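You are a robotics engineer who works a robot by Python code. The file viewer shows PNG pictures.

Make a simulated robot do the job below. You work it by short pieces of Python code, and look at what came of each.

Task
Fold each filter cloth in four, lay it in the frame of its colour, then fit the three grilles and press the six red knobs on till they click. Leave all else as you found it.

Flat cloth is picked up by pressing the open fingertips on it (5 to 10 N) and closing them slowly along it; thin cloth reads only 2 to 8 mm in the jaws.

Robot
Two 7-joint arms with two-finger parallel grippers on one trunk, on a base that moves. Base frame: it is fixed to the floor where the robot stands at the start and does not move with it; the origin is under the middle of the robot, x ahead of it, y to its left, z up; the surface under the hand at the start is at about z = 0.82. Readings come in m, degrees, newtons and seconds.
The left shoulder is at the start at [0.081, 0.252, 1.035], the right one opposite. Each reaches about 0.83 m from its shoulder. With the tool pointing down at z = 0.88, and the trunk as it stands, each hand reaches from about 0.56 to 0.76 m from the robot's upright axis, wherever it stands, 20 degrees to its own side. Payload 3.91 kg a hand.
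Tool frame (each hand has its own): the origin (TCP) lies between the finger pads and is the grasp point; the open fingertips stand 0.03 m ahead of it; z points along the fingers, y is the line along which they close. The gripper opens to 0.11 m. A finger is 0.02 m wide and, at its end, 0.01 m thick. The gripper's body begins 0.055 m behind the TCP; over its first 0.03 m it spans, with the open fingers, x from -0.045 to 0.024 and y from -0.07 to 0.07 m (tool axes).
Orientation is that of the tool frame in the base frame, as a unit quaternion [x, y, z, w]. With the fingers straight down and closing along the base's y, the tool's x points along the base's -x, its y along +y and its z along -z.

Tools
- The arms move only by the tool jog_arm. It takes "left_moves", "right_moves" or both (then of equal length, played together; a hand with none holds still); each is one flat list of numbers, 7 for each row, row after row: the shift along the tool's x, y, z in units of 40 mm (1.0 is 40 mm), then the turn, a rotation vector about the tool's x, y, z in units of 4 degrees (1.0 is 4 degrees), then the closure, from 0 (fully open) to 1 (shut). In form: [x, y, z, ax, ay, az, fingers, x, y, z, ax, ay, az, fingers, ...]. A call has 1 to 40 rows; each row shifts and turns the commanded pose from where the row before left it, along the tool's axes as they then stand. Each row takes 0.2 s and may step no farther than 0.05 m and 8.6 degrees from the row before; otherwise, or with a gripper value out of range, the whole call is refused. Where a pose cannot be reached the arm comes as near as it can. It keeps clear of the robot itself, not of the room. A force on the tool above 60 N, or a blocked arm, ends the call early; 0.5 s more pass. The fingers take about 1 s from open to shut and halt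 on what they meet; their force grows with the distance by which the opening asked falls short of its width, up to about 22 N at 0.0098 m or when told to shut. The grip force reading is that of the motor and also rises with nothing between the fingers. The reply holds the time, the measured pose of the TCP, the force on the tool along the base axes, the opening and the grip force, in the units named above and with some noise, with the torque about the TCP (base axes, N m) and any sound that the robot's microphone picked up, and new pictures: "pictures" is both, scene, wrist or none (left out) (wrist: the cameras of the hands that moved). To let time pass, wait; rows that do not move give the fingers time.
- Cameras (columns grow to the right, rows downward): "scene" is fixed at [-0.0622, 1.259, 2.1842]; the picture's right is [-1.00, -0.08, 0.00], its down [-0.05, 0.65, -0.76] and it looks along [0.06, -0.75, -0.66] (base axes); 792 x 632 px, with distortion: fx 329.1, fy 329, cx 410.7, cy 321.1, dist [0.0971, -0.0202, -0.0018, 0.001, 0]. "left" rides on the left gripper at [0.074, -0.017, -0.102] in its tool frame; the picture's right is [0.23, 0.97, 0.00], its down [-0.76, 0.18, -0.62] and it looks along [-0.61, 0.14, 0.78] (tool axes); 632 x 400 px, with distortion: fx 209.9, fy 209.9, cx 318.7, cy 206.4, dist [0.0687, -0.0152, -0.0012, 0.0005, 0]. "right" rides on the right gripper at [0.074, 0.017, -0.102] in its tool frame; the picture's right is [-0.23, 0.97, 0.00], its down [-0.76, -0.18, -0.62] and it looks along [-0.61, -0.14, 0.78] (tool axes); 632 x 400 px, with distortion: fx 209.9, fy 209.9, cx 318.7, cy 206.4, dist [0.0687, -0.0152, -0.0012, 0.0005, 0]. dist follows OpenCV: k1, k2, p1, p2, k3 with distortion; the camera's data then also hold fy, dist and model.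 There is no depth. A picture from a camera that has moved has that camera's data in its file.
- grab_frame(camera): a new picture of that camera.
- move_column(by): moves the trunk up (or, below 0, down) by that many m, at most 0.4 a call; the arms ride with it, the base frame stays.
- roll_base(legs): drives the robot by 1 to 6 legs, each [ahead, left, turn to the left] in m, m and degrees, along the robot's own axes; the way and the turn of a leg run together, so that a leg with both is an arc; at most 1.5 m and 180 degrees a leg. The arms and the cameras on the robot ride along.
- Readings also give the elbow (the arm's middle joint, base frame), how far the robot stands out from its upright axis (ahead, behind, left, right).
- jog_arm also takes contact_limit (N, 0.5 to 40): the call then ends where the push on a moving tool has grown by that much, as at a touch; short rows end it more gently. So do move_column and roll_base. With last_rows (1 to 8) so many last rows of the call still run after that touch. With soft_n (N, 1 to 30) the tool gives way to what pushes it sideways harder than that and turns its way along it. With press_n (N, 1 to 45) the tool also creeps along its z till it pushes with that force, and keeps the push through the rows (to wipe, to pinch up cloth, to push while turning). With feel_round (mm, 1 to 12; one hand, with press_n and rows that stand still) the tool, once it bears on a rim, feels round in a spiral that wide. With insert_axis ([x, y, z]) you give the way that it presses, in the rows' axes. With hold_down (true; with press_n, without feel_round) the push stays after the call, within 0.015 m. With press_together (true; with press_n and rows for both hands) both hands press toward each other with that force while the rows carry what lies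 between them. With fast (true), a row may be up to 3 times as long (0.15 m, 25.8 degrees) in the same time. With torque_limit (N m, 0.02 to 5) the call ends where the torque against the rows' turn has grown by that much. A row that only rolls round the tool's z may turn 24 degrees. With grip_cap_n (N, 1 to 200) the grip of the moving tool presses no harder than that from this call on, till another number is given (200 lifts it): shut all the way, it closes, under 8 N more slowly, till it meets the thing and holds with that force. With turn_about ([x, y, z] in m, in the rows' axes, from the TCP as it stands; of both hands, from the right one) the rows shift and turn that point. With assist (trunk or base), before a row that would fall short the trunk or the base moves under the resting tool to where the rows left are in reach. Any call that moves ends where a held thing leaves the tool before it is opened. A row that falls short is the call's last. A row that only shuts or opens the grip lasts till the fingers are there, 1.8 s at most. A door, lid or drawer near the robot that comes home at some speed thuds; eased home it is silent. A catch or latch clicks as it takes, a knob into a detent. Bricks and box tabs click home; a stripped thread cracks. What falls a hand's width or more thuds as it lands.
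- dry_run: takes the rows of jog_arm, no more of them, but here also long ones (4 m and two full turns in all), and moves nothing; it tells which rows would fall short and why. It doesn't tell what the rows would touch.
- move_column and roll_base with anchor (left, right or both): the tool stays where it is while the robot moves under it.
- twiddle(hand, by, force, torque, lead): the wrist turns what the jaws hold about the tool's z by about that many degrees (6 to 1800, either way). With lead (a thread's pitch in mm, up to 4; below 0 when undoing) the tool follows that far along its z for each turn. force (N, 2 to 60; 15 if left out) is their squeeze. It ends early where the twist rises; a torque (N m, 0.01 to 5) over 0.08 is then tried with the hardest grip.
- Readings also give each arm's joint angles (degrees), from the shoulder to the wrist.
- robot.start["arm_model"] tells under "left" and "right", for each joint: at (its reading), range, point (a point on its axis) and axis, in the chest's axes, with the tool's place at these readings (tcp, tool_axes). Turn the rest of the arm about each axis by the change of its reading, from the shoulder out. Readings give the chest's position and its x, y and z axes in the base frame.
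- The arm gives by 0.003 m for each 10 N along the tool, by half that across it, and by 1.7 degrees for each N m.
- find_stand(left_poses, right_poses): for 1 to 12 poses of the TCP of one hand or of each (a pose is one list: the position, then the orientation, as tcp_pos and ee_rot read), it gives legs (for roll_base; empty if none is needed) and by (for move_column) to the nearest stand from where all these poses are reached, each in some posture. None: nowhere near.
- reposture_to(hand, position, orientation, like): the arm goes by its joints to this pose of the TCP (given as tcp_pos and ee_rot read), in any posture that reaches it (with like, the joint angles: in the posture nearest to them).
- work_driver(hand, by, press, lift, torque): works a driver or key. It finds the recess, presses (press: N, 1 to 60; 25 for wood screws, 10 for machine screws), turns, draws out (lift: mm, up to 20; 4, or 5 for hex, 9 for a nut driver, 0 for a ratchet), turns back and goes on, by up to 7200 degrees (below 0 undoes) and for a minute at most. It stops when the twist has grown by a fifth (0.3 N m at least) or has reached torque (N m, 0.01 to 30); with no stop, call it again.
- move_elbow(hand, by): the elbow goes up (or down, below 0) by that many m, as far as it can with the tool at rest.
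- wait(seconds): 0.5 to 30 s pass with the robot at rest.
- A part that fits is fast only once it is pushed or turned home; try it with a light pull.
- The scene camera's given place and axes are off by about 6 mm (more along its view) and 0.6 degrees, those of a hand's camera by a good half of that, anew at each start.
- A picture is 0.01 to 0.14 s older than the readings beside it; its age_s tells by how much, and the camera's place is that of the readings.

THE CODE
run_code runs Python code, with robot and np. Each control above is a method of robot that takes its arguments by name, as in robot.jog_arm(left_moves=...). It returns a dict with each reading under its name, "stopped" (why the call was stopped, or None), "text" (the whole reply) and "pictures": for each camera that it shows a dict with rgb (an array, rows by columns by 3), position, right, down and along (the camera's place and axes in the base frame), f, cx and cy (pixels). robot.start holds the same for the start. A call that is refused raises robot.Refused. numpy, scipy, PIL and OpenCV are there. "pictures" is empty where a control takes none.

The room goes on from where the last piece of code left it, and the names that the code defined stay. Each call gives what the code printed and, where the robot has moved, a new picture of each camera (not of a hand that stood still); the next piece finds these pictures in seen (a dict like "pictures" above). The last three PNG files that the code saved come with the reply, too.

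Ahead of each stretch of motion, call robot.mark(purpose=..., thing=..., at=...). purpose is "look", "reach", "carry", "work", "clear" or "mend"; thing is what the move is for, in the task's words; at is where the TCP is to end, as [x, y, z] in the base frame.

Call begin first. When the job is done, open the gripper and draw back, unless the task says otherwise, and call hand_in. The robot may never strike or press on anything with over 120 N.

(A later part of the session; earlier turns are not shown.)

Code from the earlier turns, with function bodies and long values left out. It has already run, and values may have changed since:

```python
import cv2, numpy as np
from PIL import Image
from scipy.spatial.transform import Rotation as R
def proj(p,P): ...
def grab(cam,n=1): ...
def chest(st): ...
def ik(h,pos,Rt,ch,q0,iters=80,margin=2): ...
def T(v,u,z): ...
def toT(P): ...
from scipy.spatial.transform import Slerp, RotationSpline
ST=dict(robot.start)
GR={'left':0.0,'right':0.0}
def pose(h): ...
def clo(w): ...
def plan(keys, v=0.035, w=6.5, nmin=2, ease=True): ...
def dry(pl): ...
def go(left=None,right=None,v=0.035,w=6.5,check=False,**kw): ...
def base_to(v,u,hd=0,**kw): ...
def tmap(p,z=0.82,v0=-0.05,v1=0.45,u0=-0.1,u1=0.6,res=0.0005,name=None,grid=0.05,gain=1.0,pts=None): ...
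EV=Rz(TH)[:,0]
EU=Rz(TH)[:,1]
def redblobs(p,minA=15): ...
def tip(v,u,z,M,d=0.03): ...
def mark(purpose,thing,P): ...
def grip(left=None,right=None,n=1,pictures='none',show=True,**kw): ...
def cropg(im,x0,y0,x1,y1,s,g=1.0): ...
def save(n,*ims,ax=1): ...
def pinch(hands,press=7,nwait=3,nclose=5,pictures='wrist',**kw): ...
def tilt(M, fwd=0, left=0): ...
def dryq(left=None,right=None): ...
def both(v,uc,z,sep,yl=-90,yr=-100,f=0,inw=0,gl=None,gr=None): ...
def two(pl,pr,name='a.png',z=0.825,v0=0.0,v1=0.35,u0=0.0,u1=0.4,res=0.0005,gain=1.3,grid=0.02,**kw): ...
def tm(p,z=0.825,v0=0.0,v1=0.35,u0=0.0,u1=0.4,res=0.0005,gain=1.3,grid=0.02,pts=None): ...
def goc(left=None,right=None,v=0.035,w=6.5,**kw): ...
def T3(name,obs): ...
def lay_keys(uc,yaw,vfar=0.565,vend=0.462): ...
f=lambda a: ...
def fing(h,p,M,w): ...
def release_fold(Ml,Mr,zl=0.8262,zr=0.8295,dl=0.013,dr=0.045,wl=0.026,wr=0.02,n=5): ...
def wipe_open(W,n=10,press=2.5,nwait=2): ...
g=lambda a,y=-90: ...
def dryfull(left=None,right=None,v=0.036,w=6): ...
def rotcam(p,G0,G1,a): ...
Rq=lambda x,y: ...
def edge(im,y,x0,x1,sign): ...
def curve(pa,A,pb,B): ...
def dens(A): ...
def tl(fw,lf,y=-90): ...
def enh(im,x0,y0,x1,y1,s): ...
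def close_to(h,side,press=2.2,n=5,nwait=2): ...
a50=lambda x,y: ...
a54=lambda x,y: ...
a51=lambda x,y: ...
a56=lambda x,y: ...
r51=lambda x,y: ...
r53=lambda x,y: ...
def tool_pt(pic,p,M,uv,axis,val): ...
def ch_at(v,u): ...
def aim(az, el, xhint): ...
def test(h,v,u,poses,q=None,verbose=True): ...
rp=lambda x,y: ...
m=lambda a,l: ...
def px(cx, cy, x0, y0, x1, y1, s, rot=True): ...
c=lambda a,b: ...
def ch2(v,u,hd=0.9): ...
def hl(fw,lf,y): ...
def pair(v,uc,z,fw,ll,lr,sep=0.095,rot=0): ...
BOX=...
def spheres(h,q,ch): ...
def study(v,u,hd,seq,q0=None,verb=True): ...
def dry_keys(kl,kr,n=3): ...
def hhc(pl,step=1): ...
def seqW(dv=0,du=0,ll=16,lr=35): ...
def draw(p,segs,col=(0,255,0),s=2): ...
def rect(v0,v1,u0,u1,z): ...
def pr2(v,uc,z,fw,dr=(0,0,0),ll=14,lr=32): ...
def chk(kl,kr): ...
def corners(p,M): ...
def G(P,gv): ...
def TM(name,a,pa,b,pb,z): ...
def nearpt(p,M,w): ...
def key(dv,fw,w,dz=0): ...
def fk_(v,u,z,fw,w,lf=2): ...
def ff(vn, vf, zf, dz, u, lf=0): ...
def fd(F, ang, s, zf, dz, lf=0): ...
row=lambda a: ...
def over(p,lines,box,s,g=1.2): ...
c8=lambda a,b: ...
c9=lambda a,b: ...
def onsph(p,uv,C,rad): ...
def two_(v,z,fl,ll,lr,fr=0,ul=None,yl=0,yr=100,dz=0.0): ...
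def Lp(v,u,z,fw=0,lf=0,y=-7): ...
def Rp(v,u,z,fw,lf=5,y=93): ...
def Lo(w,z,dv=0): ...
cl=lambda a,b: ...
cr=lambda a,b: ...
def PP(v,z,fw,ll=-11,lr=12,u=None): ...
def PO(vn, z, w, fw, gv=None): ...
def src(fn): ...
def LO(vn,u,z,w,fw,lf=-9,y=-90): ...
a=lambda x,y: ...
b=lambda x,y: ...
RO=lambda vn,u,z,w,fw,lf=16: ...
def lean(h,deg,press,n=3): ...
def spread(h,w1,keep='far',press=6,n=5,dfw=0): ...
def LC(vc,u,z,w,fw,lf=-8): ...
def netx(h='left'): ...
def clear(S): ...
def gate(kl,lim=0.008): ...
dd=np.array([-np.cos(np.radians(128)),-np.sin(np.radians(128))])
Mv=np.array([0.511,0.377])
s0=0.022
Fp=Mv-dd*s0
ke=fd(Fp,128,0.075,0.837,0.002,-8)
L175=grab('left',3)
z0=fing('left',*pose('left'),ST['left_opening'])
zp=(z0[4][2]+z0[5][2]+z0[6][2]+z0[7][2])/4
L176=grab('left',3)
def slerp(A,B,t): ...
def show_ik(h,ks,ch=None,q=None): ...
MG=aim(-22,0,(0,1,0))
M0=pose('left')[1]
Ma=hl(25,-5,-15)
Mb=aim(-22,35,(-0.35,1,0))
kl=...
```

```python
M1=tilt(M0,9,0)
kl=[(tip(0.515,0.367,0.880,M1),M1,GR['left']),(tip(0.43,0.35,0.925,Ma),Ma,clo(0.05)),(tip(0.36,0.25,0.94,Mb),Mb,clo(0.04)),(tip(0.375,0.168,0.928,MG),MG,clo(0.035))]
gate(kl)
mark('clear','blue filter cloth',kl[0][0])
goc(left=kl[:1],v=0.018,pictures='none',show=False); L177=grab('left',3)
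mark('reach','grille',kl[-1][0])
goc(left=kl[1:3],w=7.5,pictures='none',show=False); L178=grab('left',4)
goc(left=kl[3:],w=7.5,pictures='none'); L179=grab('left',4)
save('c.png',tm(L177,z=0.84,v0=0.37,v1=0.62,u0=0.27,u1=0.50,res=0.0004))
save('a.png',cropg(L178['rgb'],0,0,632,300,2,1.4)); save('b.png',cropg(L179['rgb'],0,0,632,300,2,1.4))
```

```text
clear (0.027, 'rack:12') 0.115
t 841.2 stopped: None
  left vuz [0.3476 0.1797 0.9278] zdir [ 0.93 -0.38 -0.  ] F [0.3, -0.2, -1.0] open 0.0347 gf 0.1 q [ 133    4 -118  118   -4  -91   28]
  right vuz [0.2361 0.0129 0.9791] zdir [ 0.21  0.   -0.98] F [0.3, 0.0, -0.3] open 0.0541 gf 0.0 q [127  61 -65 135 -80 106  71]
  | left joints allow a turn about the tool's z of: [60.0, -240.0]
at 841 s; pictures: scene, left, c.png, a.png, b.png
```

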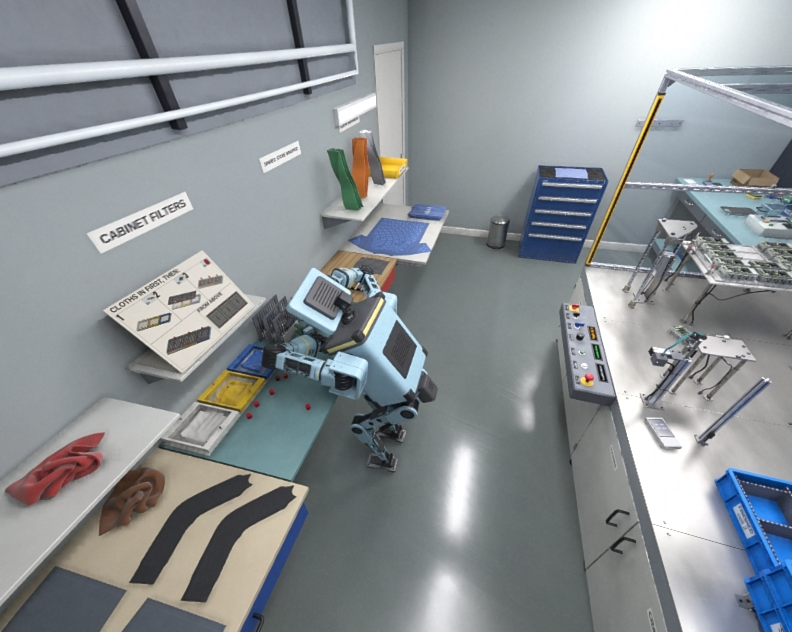

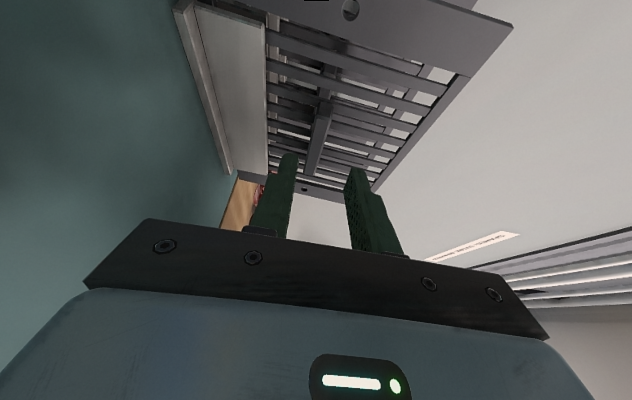

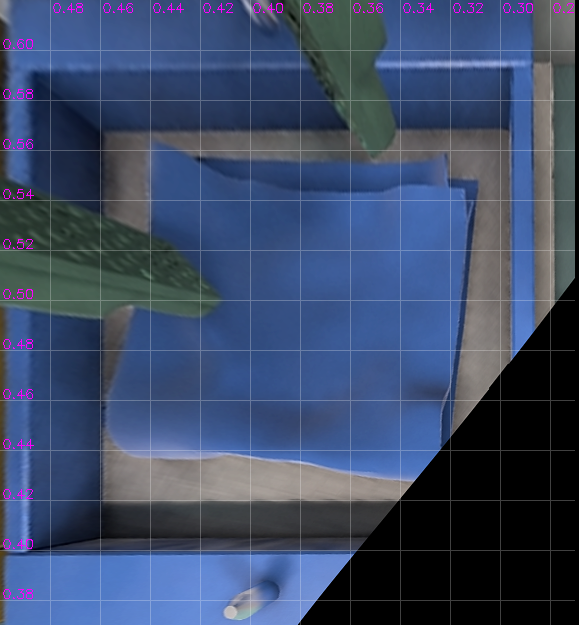

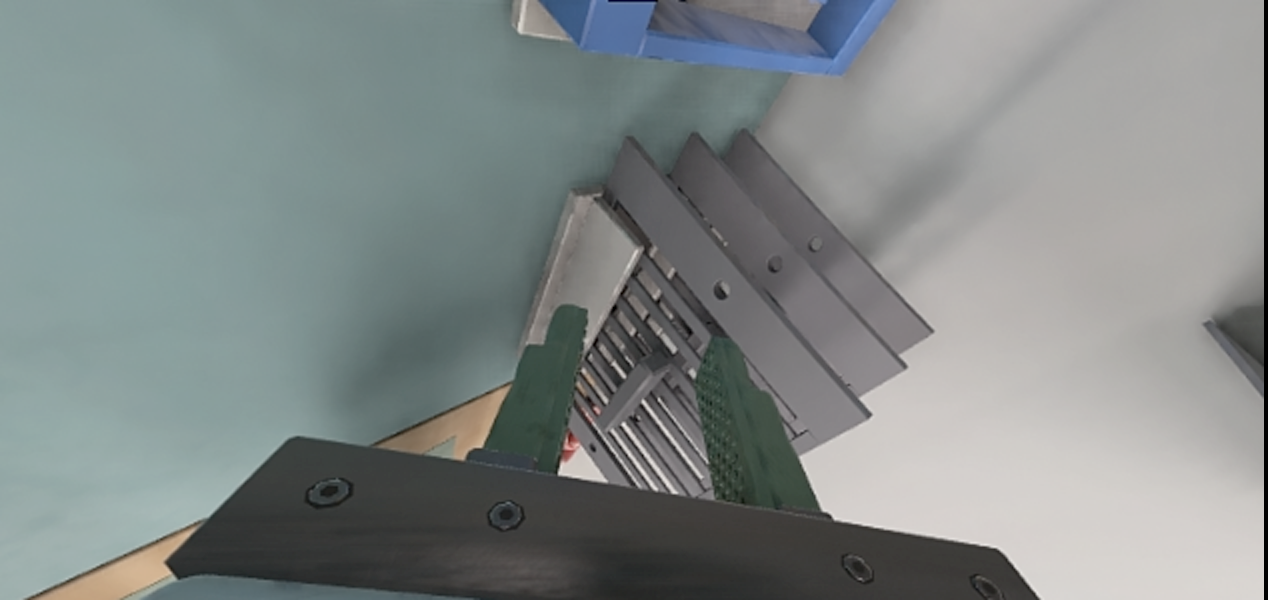

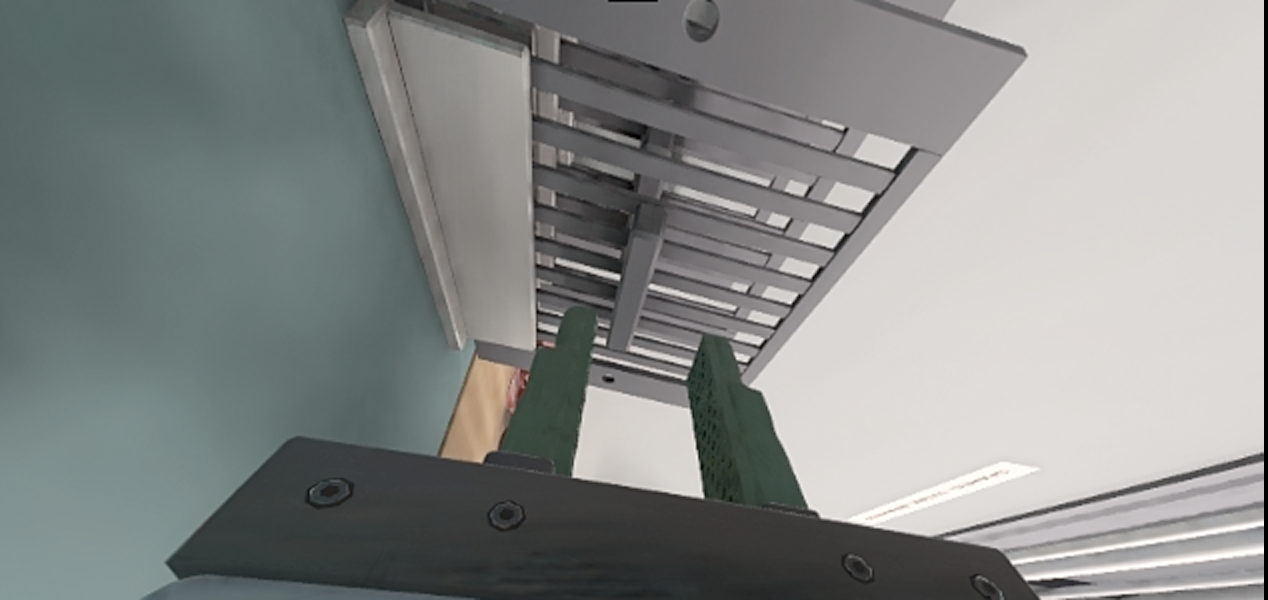

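```python
save('a.png',cropg(L178['rgb'],275,55,475,255,6,1.5)); save('b.png',cropg(L179['rgb'],260,0,400,200,6,1.8))
```

```text
at 841 s; pictures: a.png, b.png
```

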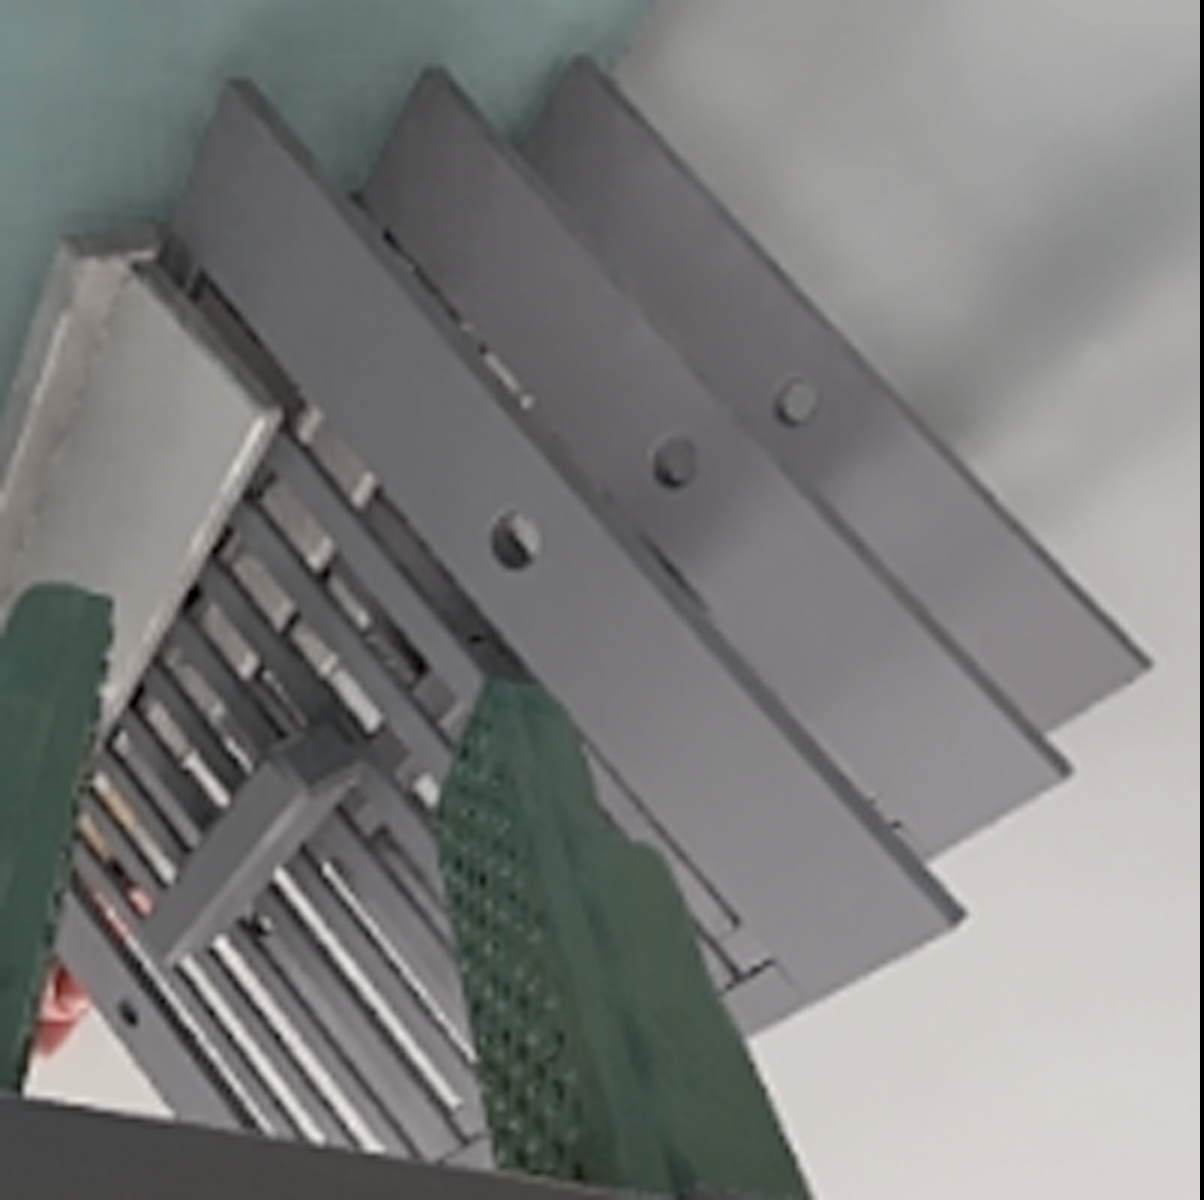

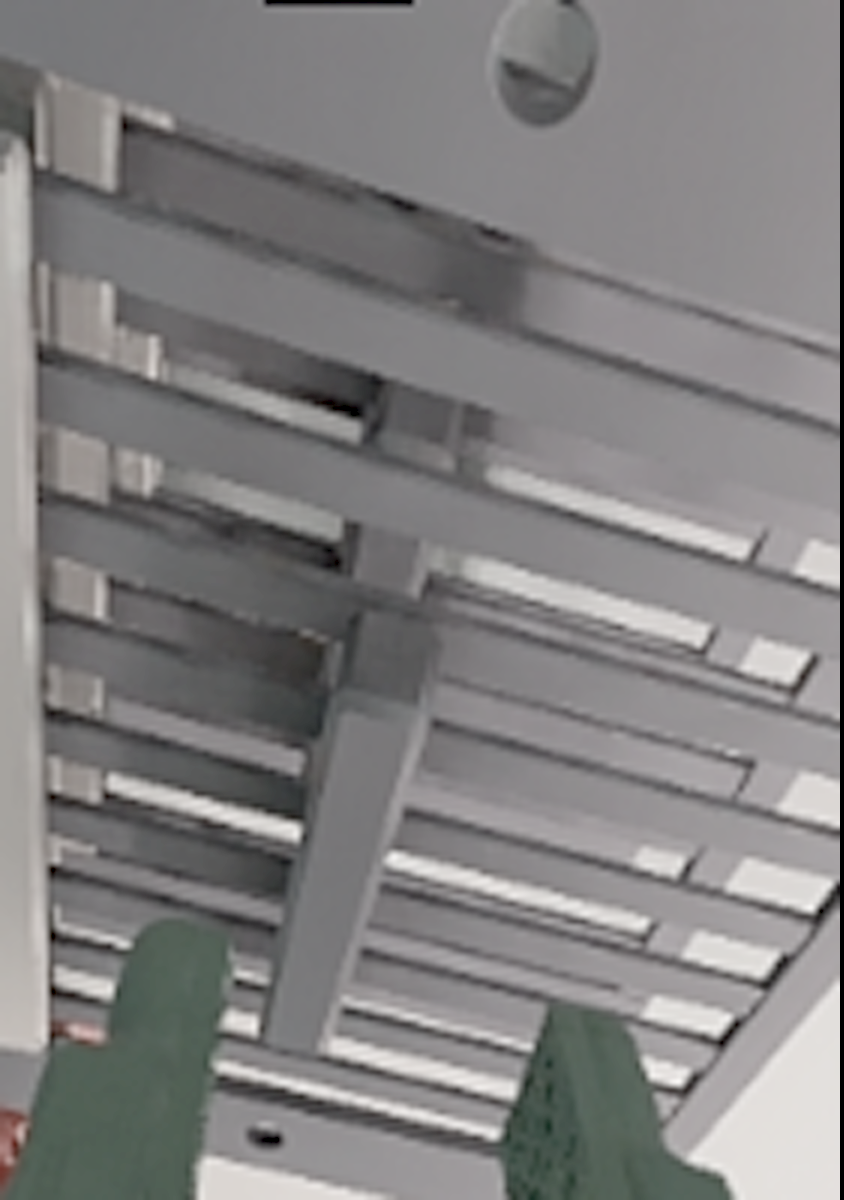

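```python
a=lambda x,y: px(x,y,275,55,475,255,6,False); b=lambda x,y: px(x,y,260,0,400,200,6,False)
h1=T3('near hole',[(L178,a(517,540)),(L179,b(544,57))])
h2=T3('far hole',[(L178,a(127,1013)),(L179,b(266,1136))])
tc=T3('top corner',[(L178,a(950,922)),(L179,np.array([512.3,27.0]))])
r1=T3('rib near end top-face',[(L178,a(285,772)),(L179,b(380,698))])
r2=T3('rib far end',[(L178,a(150,945)),(L179,b(293,1048))])
r3=T3('rib near end base',[(L178,a(345,732)),(L179,b(398,620))])
print(np.linalg.norm(h1-h2))
print(toT(L178['position']),toT(L179['position']))
```

```text
near hole [0.451  0.2334 0.9254] [[np.float64(0.0), np.float64(0.1)], [np.float64(-0.1), np.float64(-0.2)]]
far hole [0.4463 0.0421 0.9268] [[np.float64(0.0), np.float64(-0.0)], [np.float64(0.0), np.float64(0.0)]]
top corner [0.4432 0.2486 1.0173] [[np.float64(0.0), np.float64(0.0)], [np.float64(0.0), np.float64(-0.0)]]
rib near end top-face [0.4291 0.175  0.9243] [[np.float64(0.1), np.float64(-0.2)], [np.float64(0.1), np.float64(0.4)]]
rib far end [0.4268 0.1015 0.9252] [[np.float64(-0.0), np.float64(0.1)], [np.float64(-0.0), np.float64(-0.2)]]
rib near end base [0.4466 0.1762 0.9247] [[np.float64(-0.3), np.float64(1.0)], [np.float64(-0.4), np.float64(-1.7)]]
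0.1912794176720408
[0.255  0.3542 0.9742] [0.2811 0.2869 0.9097]
at 841 s; pictures: none, as the robot has not moved
```

```python
kl=[(tip(0.425,0.156,0.925,MG),MG,clo(0.030)),(tip(0.4425,0.153,0.925,MG),MG,clo(0.026))]
mark('reach','grille',kl[-1][0])
goc(left=kl,v=[0.02,0.007],pictures='none')
L180=grab('left',4)
save('b.png',cropg(L180['rgb'],130,0,560,280,3,1.7))
```

```text
t 843.0 stopped: None
  left vuz [0.4141 0.1643 0.926 ] zdir [ 0.93 -0.37  0.  ] F [0.0, -0.2, -1.2] open 0.0258 gf 0.0 q [ 132    3 -118  105   -5  -79   29]
  right vuz [0.2361 0.0129 0.9793] zdir [ 0.21  0.   -0.98] F [0.4, -0.2, 0.2] open 0.0541 gf 0.1 q [126  61 -65 135 -81 105  71]
  | left joints allow a turn about the tool's z of: [60.0, -230.0]
at 843 s; pictures: scene, left, b.png
```

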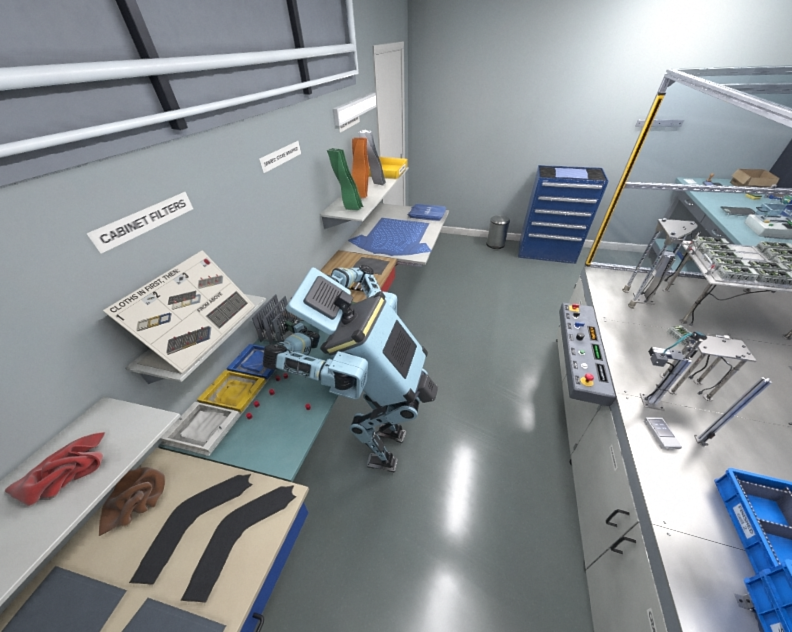

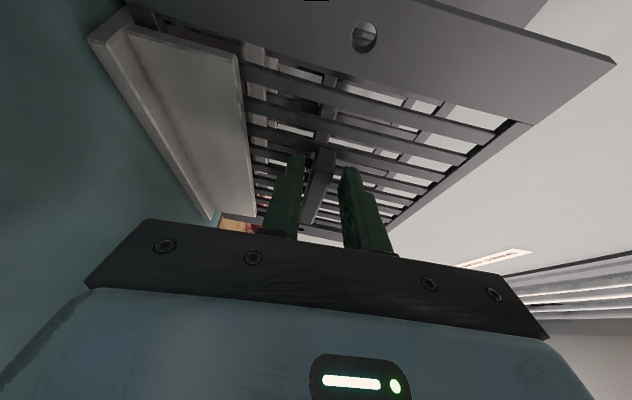

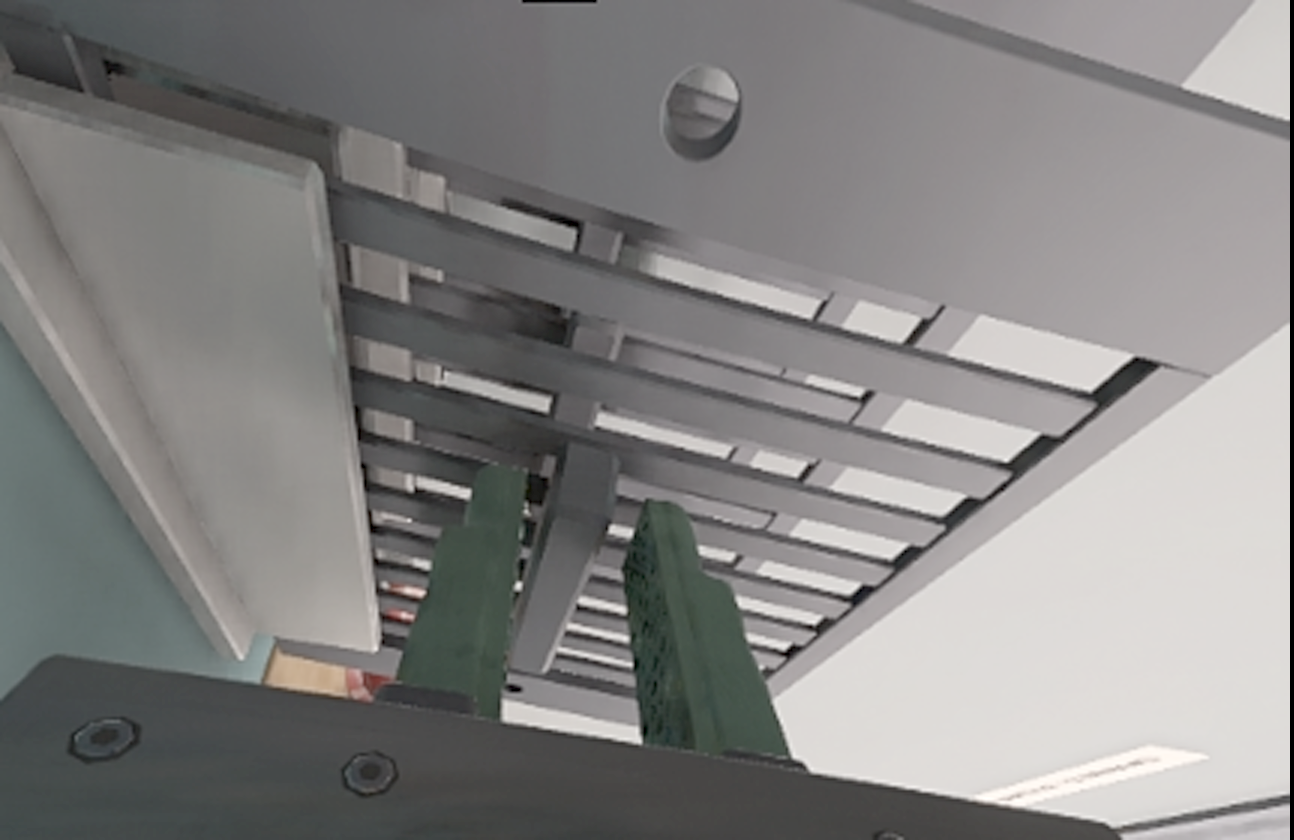

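```python
c3=lambda x,y: px(x,y,130,0,560,280,3,False)
h1=T3('near hole',[(L178,a(517,540)),(L179,b(544,57)),(L180,c3(700,112))])
h2=T3('far hole',[(L178,a(127,1013)),(L179,b(266,1136)),(L180,c3(513,688))])
h1b=T3('near hole 179/180',[(L179,b(544,57)),(L180,c3(700,112))])
h2b=T3('far hole 179/180',[(L179,b(266,1136)),(L180,c3(513,688))])
tc=T3('top corner',[(L178,a(950,922)),(L179,np.array([512.3,27.0])),(L180,np.array([616.,65]))])
r1=T3('rib near end top-face',[(L178,a(285,772)),(L179,b(380,698)),(L180,c3(577,517))])
r2=T3('rib far end',[(L178,a(150,945)),(L179,b(293,1048)),(L180,c3(528,672))])
r3=T3('rib near end base',[(L178,a(345,732)),(L179,b(398,620)),(L180,c3(592,449))])
print(np.linalg.norm(h1-h2)); p,M=pose('left'); print(toT(p+0.03*M[:,2]))
save('a.png',cropg(L180['rgb'],540,20,632,130,6,1.5),cropg(L180['rgb'],335,10,395,70,10,1.5))
```

```text
near hole [0.4511 0.233  0.9254] [[np.float64(-0.1), np.float64(0.4)], [np.float64(-0.2), np.float64(0.5)], [np.float64(0.3), np.float64(-1.8)]]
far hole [0.4472 0.0411 0.927 ] [[np.float64(0.3), np.float64(0.1)], [np.float64(0.1), np.float64(-0.1)], [np.float64(-0.4), np.float64(0.4)]]
near hole 179/180 [0.4469 0.2343 0.9249] [[np.float64(-0.4), np.float64(0.6)], [np.float64(0.7), np.float64(-0.9)]]
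far hole 179/180 [0.4489 0.0385 0.9273] [[np.float64(0.2), np.float64(0.0)], [np.float64(-0.2), np.float64(0.0)]]
top corner [0.4428 0.2484 1.0173] [[np.float64(-0.4), np.float64(0.3)], [np.float64(-0.1), np.float64(0.8)], [np.float64(1.4), np.float64(-2.4)]]
rib near end top-face [0.428  0.1754 0.9241] [[np.float64(-0.4), np.float64(-0.2)], [np.float64(-0.0), np.float64(0.9)], [np.float64(0.9), np.float64(-1.3)]]
rib far end [0.4266 0.102  0.9254] [[np.float64(0.1), np.float64(0.1)], [np.float64(0.2), np.float64(-0.2)], [np.float64(-0.5), np.float64(0.2)]]
rib near end base [0.4445 0.1775 0.925 ] [[np.float64(-0.8), np.float64(1.2)], [np.float64(0.1), np.float64(-1.4)], [np.float64(-0.2), np.float64(-1.2)]]
0.19192073346397306
[0.442  0.1533 0.9261]
at 843 s; pictures: a.png
```

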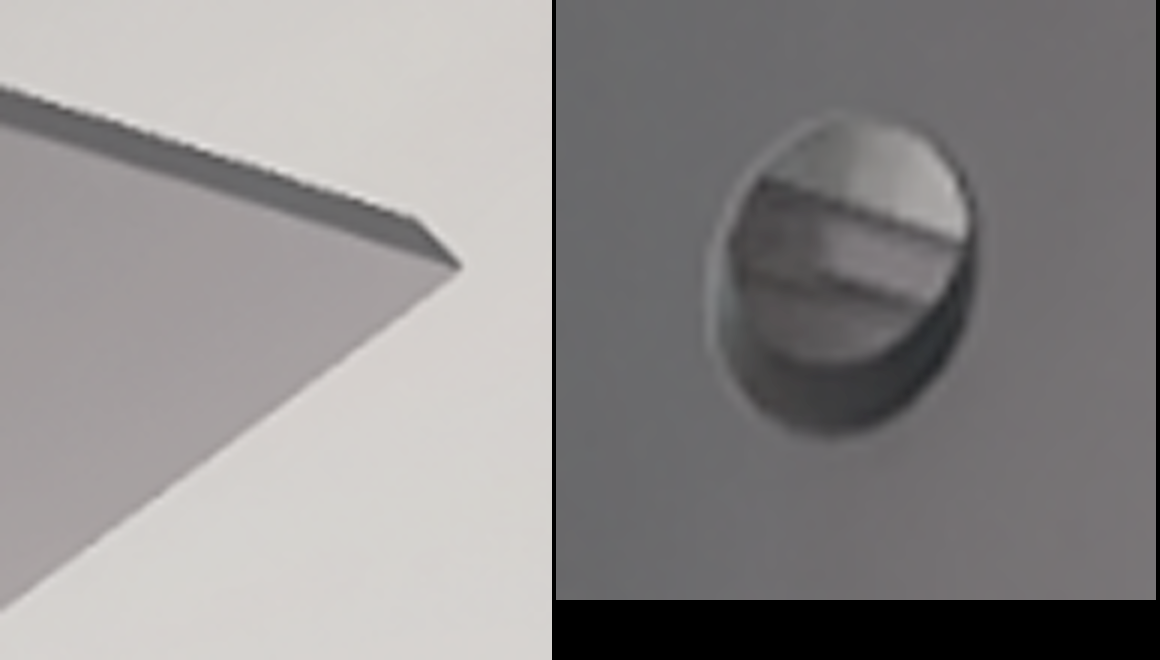

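```python
grip(left=1.0,n=3)
p,M=pose('left'); PG1=(p.copy(),M.copy())
mark('carry','grille',T(0.46,0.783,0.91))
goc(left=[(p+[0,0,0.015],MG,1.0),(p+[0,0,0.062],MG,1.0)],v=[0.008,0.02],pictures='none')
L181=grab('left',6)
save('b.png',cropg(L181['rgb'],0,0,632,280,2,1.7))
```

```text
t 844.5 stopped: None
  left vuz [0.4159 0.1649 0.9257] zdir [ 0.93 -0.37  0.01] F [2.5, 0.2, -1.4] open 0.0136 gf 20.9 q [ 131    3 -117  104   -6  -79   29]
  right vuz [0.2363 0.013  0.9792] zdir [ 0.21  0.   -0.98] F [0.4, -0.3, 0.1] open 0.0541 gf 0.0 q [126  61 -65 135 -81 105  71]
  | left joints allow a turn about the tool's z of: [60.0, -230.0]
t 846.2 stopped: None
  left vuz [0.4151 0.1638 0.9875] zdir [ 0.93 -0.38 -0.  ] F [0.3, 0.0, -2.6] open 0.0136 gf 21.5 q [ 139    5 -113  108    3  -76   25]
  right vuz [0.2362 0.0129 0.9792] zdir [ 0.21  0.   -0.98] F [0.4, 0.0, 0.0] open 0.0541 gf 0.0 q [127  61 -65 135 -80 106  71]
  | left joints allow a turn about the tool's z of: [80.0, -240.0]
at 846 s; pictures: scene, left, b.png
```

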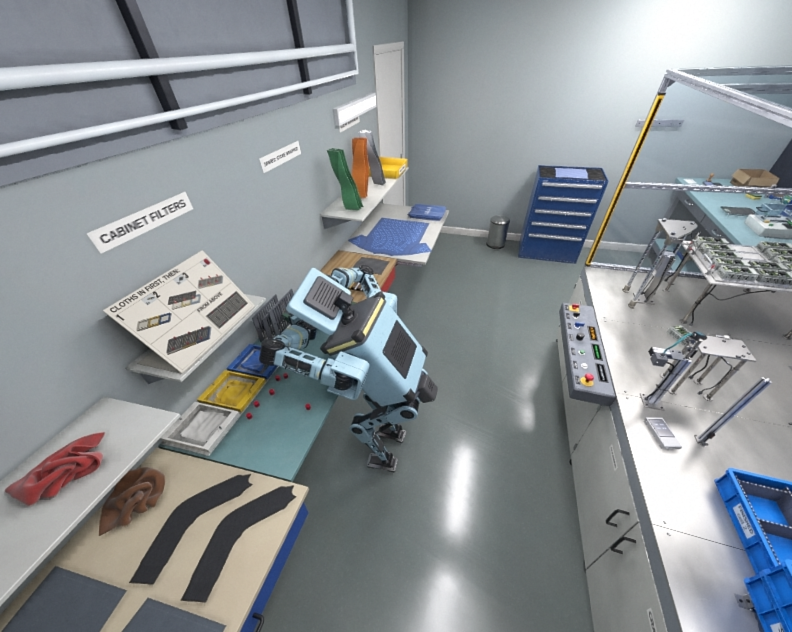

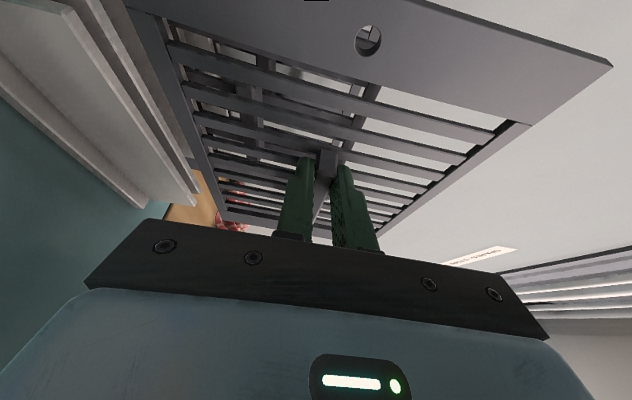

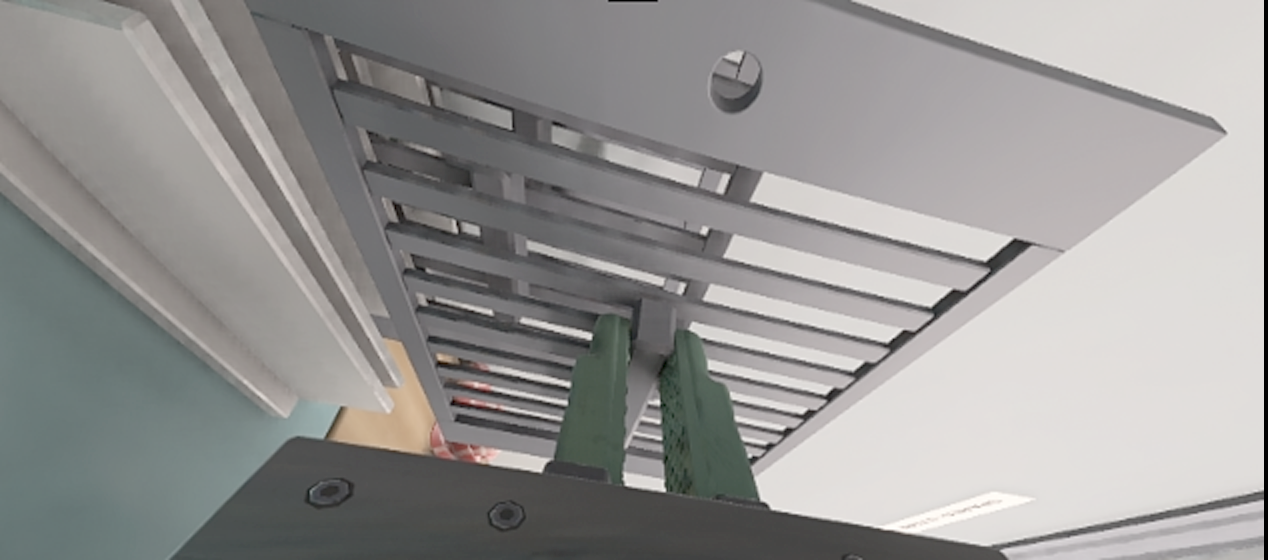

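```python
Bm=np.stack([EV,EU,[0,0,1.]],1)
A0=Bm@np.array([[0,1,0],[0,0,1],[1,0,0.]]).T      # plate axes a,b,c in the rack
A1=Bm@np.array([[-1,0,0],[0,1,0],[0,0,-1.]]).T    # on a frame
p,M=pose('left')
GH=[M.T@(T(0.448,0.1365,toT(p)[2])-p), MG.T@A0]   # plate origin and axes in the tool frame
print(GH[0],GH[1].round(3))
GL,GW,GT,HS=0.112,0.0925,0.005,0.097
def tool_for(C,A,g=1.0):
    M=A@GH[1].T; return (T(*C)-M@GH[0],M,g)
def plate_of(p,M): return p+M@GH[0],M@GH[1]
PPTS=np.array([[x,y,z] for x in np.linspace(-GL,GL,7) for y in np.linspace(-GW,GW,7) for z in(0,GT)])
def plate_clear(kl,boxes):
    pl=plan({'left':kl},0.035,6.5)['left']; ch=chest(ST); q=ST['left_joint angles']; Sr=spheres('right',ST['right_joint angles'],ch)[0]; out={}
    for i,(p,M,_) in enumerate(pl):
        C,A=plate_of(p,M); X=toT(C+PPTS@A.T); q,e=ik('left',p,M,ch,q); Sl=spheres('left',q,ch)[0]
        d={k:np.linalg.norm(X-np.clip(X,lo,hi),axis=1).min() for k,(lo,hi) in boxes.items()}
        d['right']=min(np.linalg.norm(X-c_,axis=1).min()-r_ for c_,r_ in Sr); d['arm']=min(np.linalg.norm(X-c_,axis=1).min()-r_ for c_,r_ in Sl[:8])
        d['links']=clear(Sl)[0]; d['q4']=q[3]; d['-e']=-e
        for k,v_ in d.items():
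            if k not in out or v_<out[k][0]: out[k]=(round(float(v_),3),i)
    return len(pl),out
PB={'frames':([0.372,0.288,0.8],[0.605,0.88,0.882]),'g23':([0.483,0.02,0.8],[0.6,0.25,1.02]),'rackw':([0.425,0.05,0.8],[0.6,0.225,0.879]),'shelf':BOX['shelf'],'wall':BOX['wall'],'bench':([0,-1,0],[0.62,2,0.848])}
kc=[tool_for((0.39,0.19,0.995),slerp(A0,A1,0.1)),tool_for((0.36,0.36,1.0),slerp(A0,A1,0.55)),tool_for((0.40,0.58,0.95),slerp(A0,A1,0.97)),tool_for((0.455,0.72,0.92),A1),tool_for((0.49,0.783,0.90),A1)]
print(plate_clear(kc,PB)); show_ik('left',kc); print(dryfull(left=kc))
```

```text
[-0.0128  0.0001  0.0408] [[ 0.927  0.     0.375]
 [ 0.     1.     0.   ]
 [-0.375  0.     0.927]]
(27, {'frames': (0.009, 2), 'g23': (0.042, 0), 'rackw': (0.016, 0), 'shelf': (0.097, 8), 'wall': (0.015, 26), 'bench': (0.039, 4), 'right': (0.115, 1), 'arm': (0.083, 11), 'links': (0.032, 23), 'q4': (72.938, 26), '-e': (-0.0, 26)})
[ 139   10 -107  123   10  -93   29] 0.0002 el [0.24 0.55 1.11] wr [0.17 0.26 1.01] (0.109, 'bench:10')
[ 130   28  -78  134   47 -112   50] 0.0 el [0.22 0.65 1.07] wr [0.16 0.35 1.12] (0.131, 'shelf:9')
[117  59 -60 114  77 -99  46] 0.0001 el [0.11 0.79 1.03] wr [0.29 0.58 1.16] (0.056, 'shelf:0')
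[114  64 -60  90  77 -91  21] 0.0001 el [0.08 0.8  1.02] wr [0.36 0.72 1.13] (0.032, 'shelf:0')
[114  61 -60  73  76 -86   8] 0.0 el [0.1  0.79 1.02] wr [0.39 0.78 1.11] (0.046, 'shelf:0')
(28, 'every row is in reach')
at 846 s; pictures: scene
```

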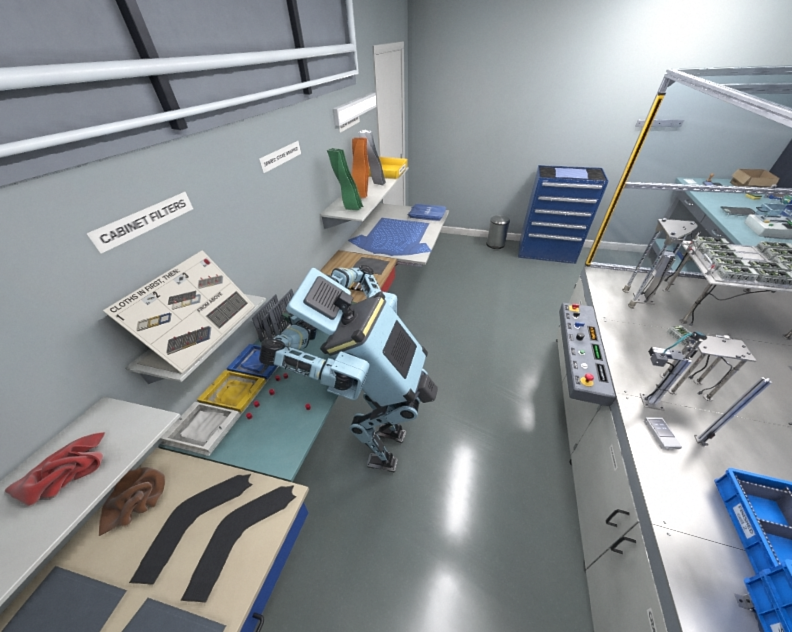

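```python
kc[0]=tool_for((0.385,0.185,1.005),slerp(A0,A1,0.1))
goc(left=kc[:3],w=7,pictures='none',show=False); L182=grab('left',4)
goc(left=kc[3:4],pictures='none'); L183=grab('left',6)
save('a.png',cropg(L182['rgb'],0,0,632,300,2,1.2)); save('b.png',cropg(L183['rgb'],0,0,632,300,2,1.2))
```

```text
t 852.8 stopped: None
  left vuz [0.4283 0.7188 0.9521] zdir [ 0.38  0.   -0.93] F [0.3, 0.0, -2.0] open 0.0136 gf 20.8 q [128  67 -80  90  83 -84  23]
  right vuz [0.2362 0.013  0.9792] zdir [ 0.21  0.   -0.98] F [0.6, -0.1, 0.2] open 0.0541 gf 0.1 q [127  61 -64 135 -80 106  71]
  | left joints allow a turn about the tool's z of: [190.0, -150.0]
at 853 s; pictures: scene, left, a.png, b.png
```

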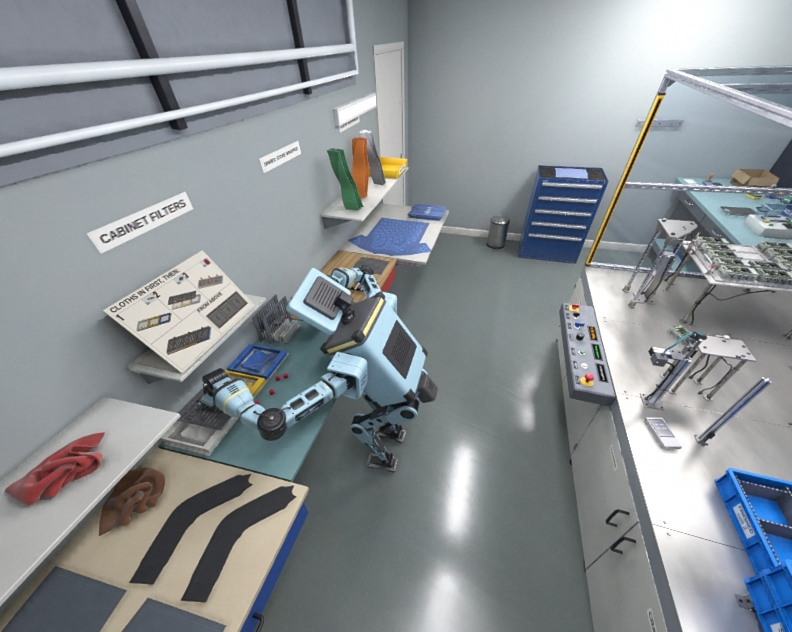

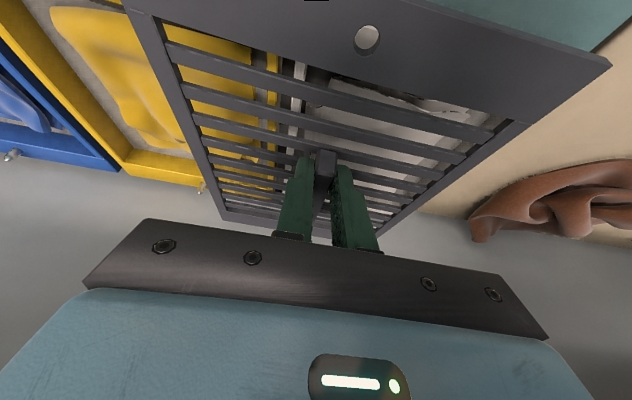

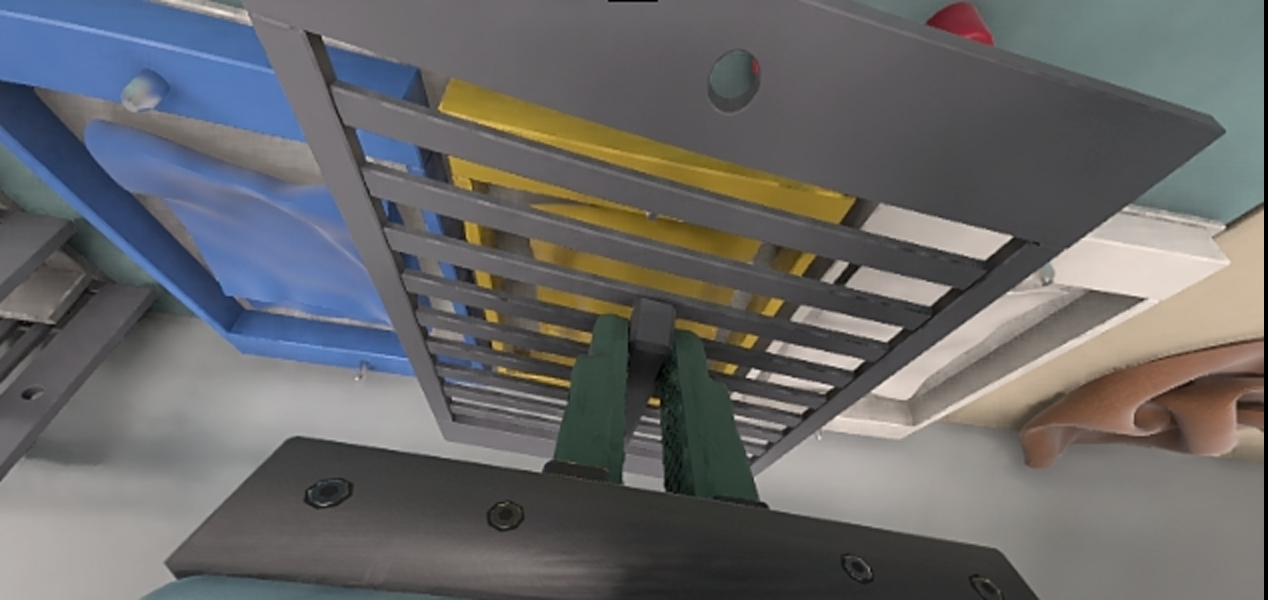

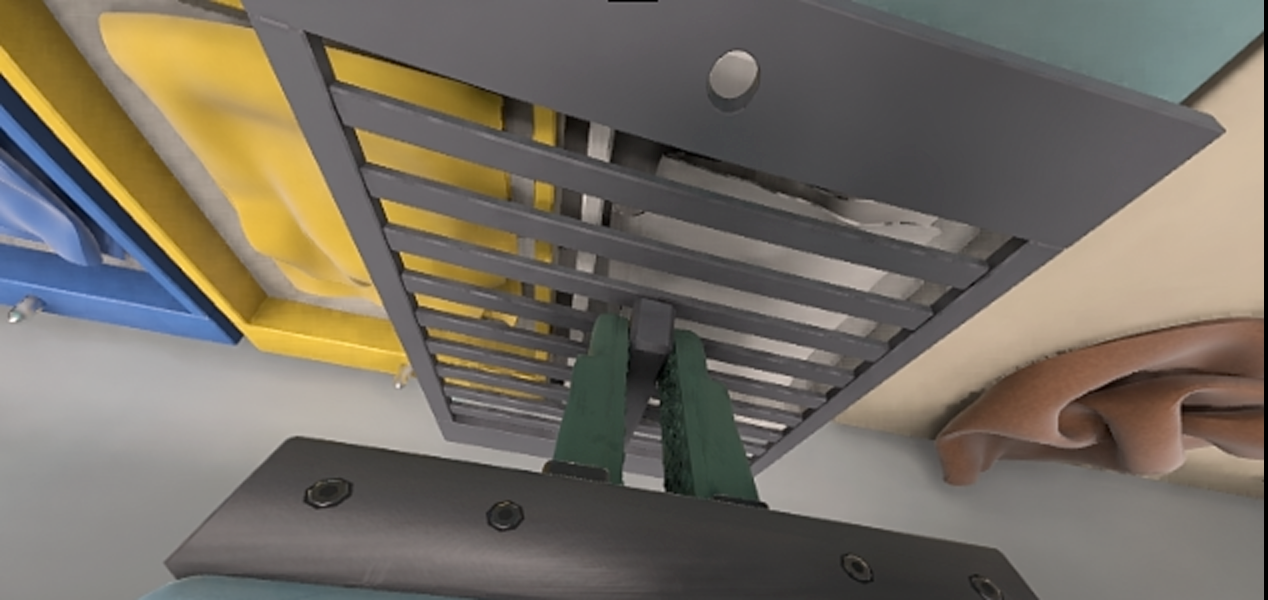

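```python
PIN={'bn':T(0.392,0.385,0.879),'bf':T(0.588,0.385,0.879),'yn':T(0.392,0.585,0.879),'yf':T(0.588,0.585,0.879),'wn':T(0.392,0.783,0.879),'wf':T(0.588,0.783,0.879)}
def pcrop(p,X,hw=20,s=6,g=1.3,label=''):
    uv=proj(p,X); x0,y0=int(round(uv[0]))-hw,int(round(uv[1]))-hw
    im=np.pad(p['rgb'],((60,60),(60,60),(0,0)))
    if not(-10<uv[0]<642 and -10<uv[1]<300): return None,None
    c_=cropg(im,x0+60,y0+60,x0+60+2*hw,y0+60+2*hw,s,g).copy(); cv2.putText(c_,label,(3,14),0,0.5,(255,0,255),1)
    return c_,(x0,y0)
tiles=[];TO={}
for k in PIN:
    for n in(172,173,174,175,176,177,182,183):
        c_,o=pcrop(globals()[f'L{n}'],PIN[k],label=f'{len(tiles)} {k} {n}')
        if c_ is not None: TO[len(tiles)]=(k,n,o); tiles.append(c_)
def sheet(tiles,name,nc=6):
    tiles=list(tiles)
    while len(tiles)%nc: tiles.append(np.zeros_like(tiles[0]))
    Image.fromarray(np.vstack([np.hstack(tiles[i:i+nc]) for i in range(0,len(tiles),nc)])).save(name)
sheet(tiles[:20],'a.png',5); sheet(tiles[20:],'b.png',5); print(len(tiles))
```

```text
27
at 853 s; pictures: a.png, b.png
```

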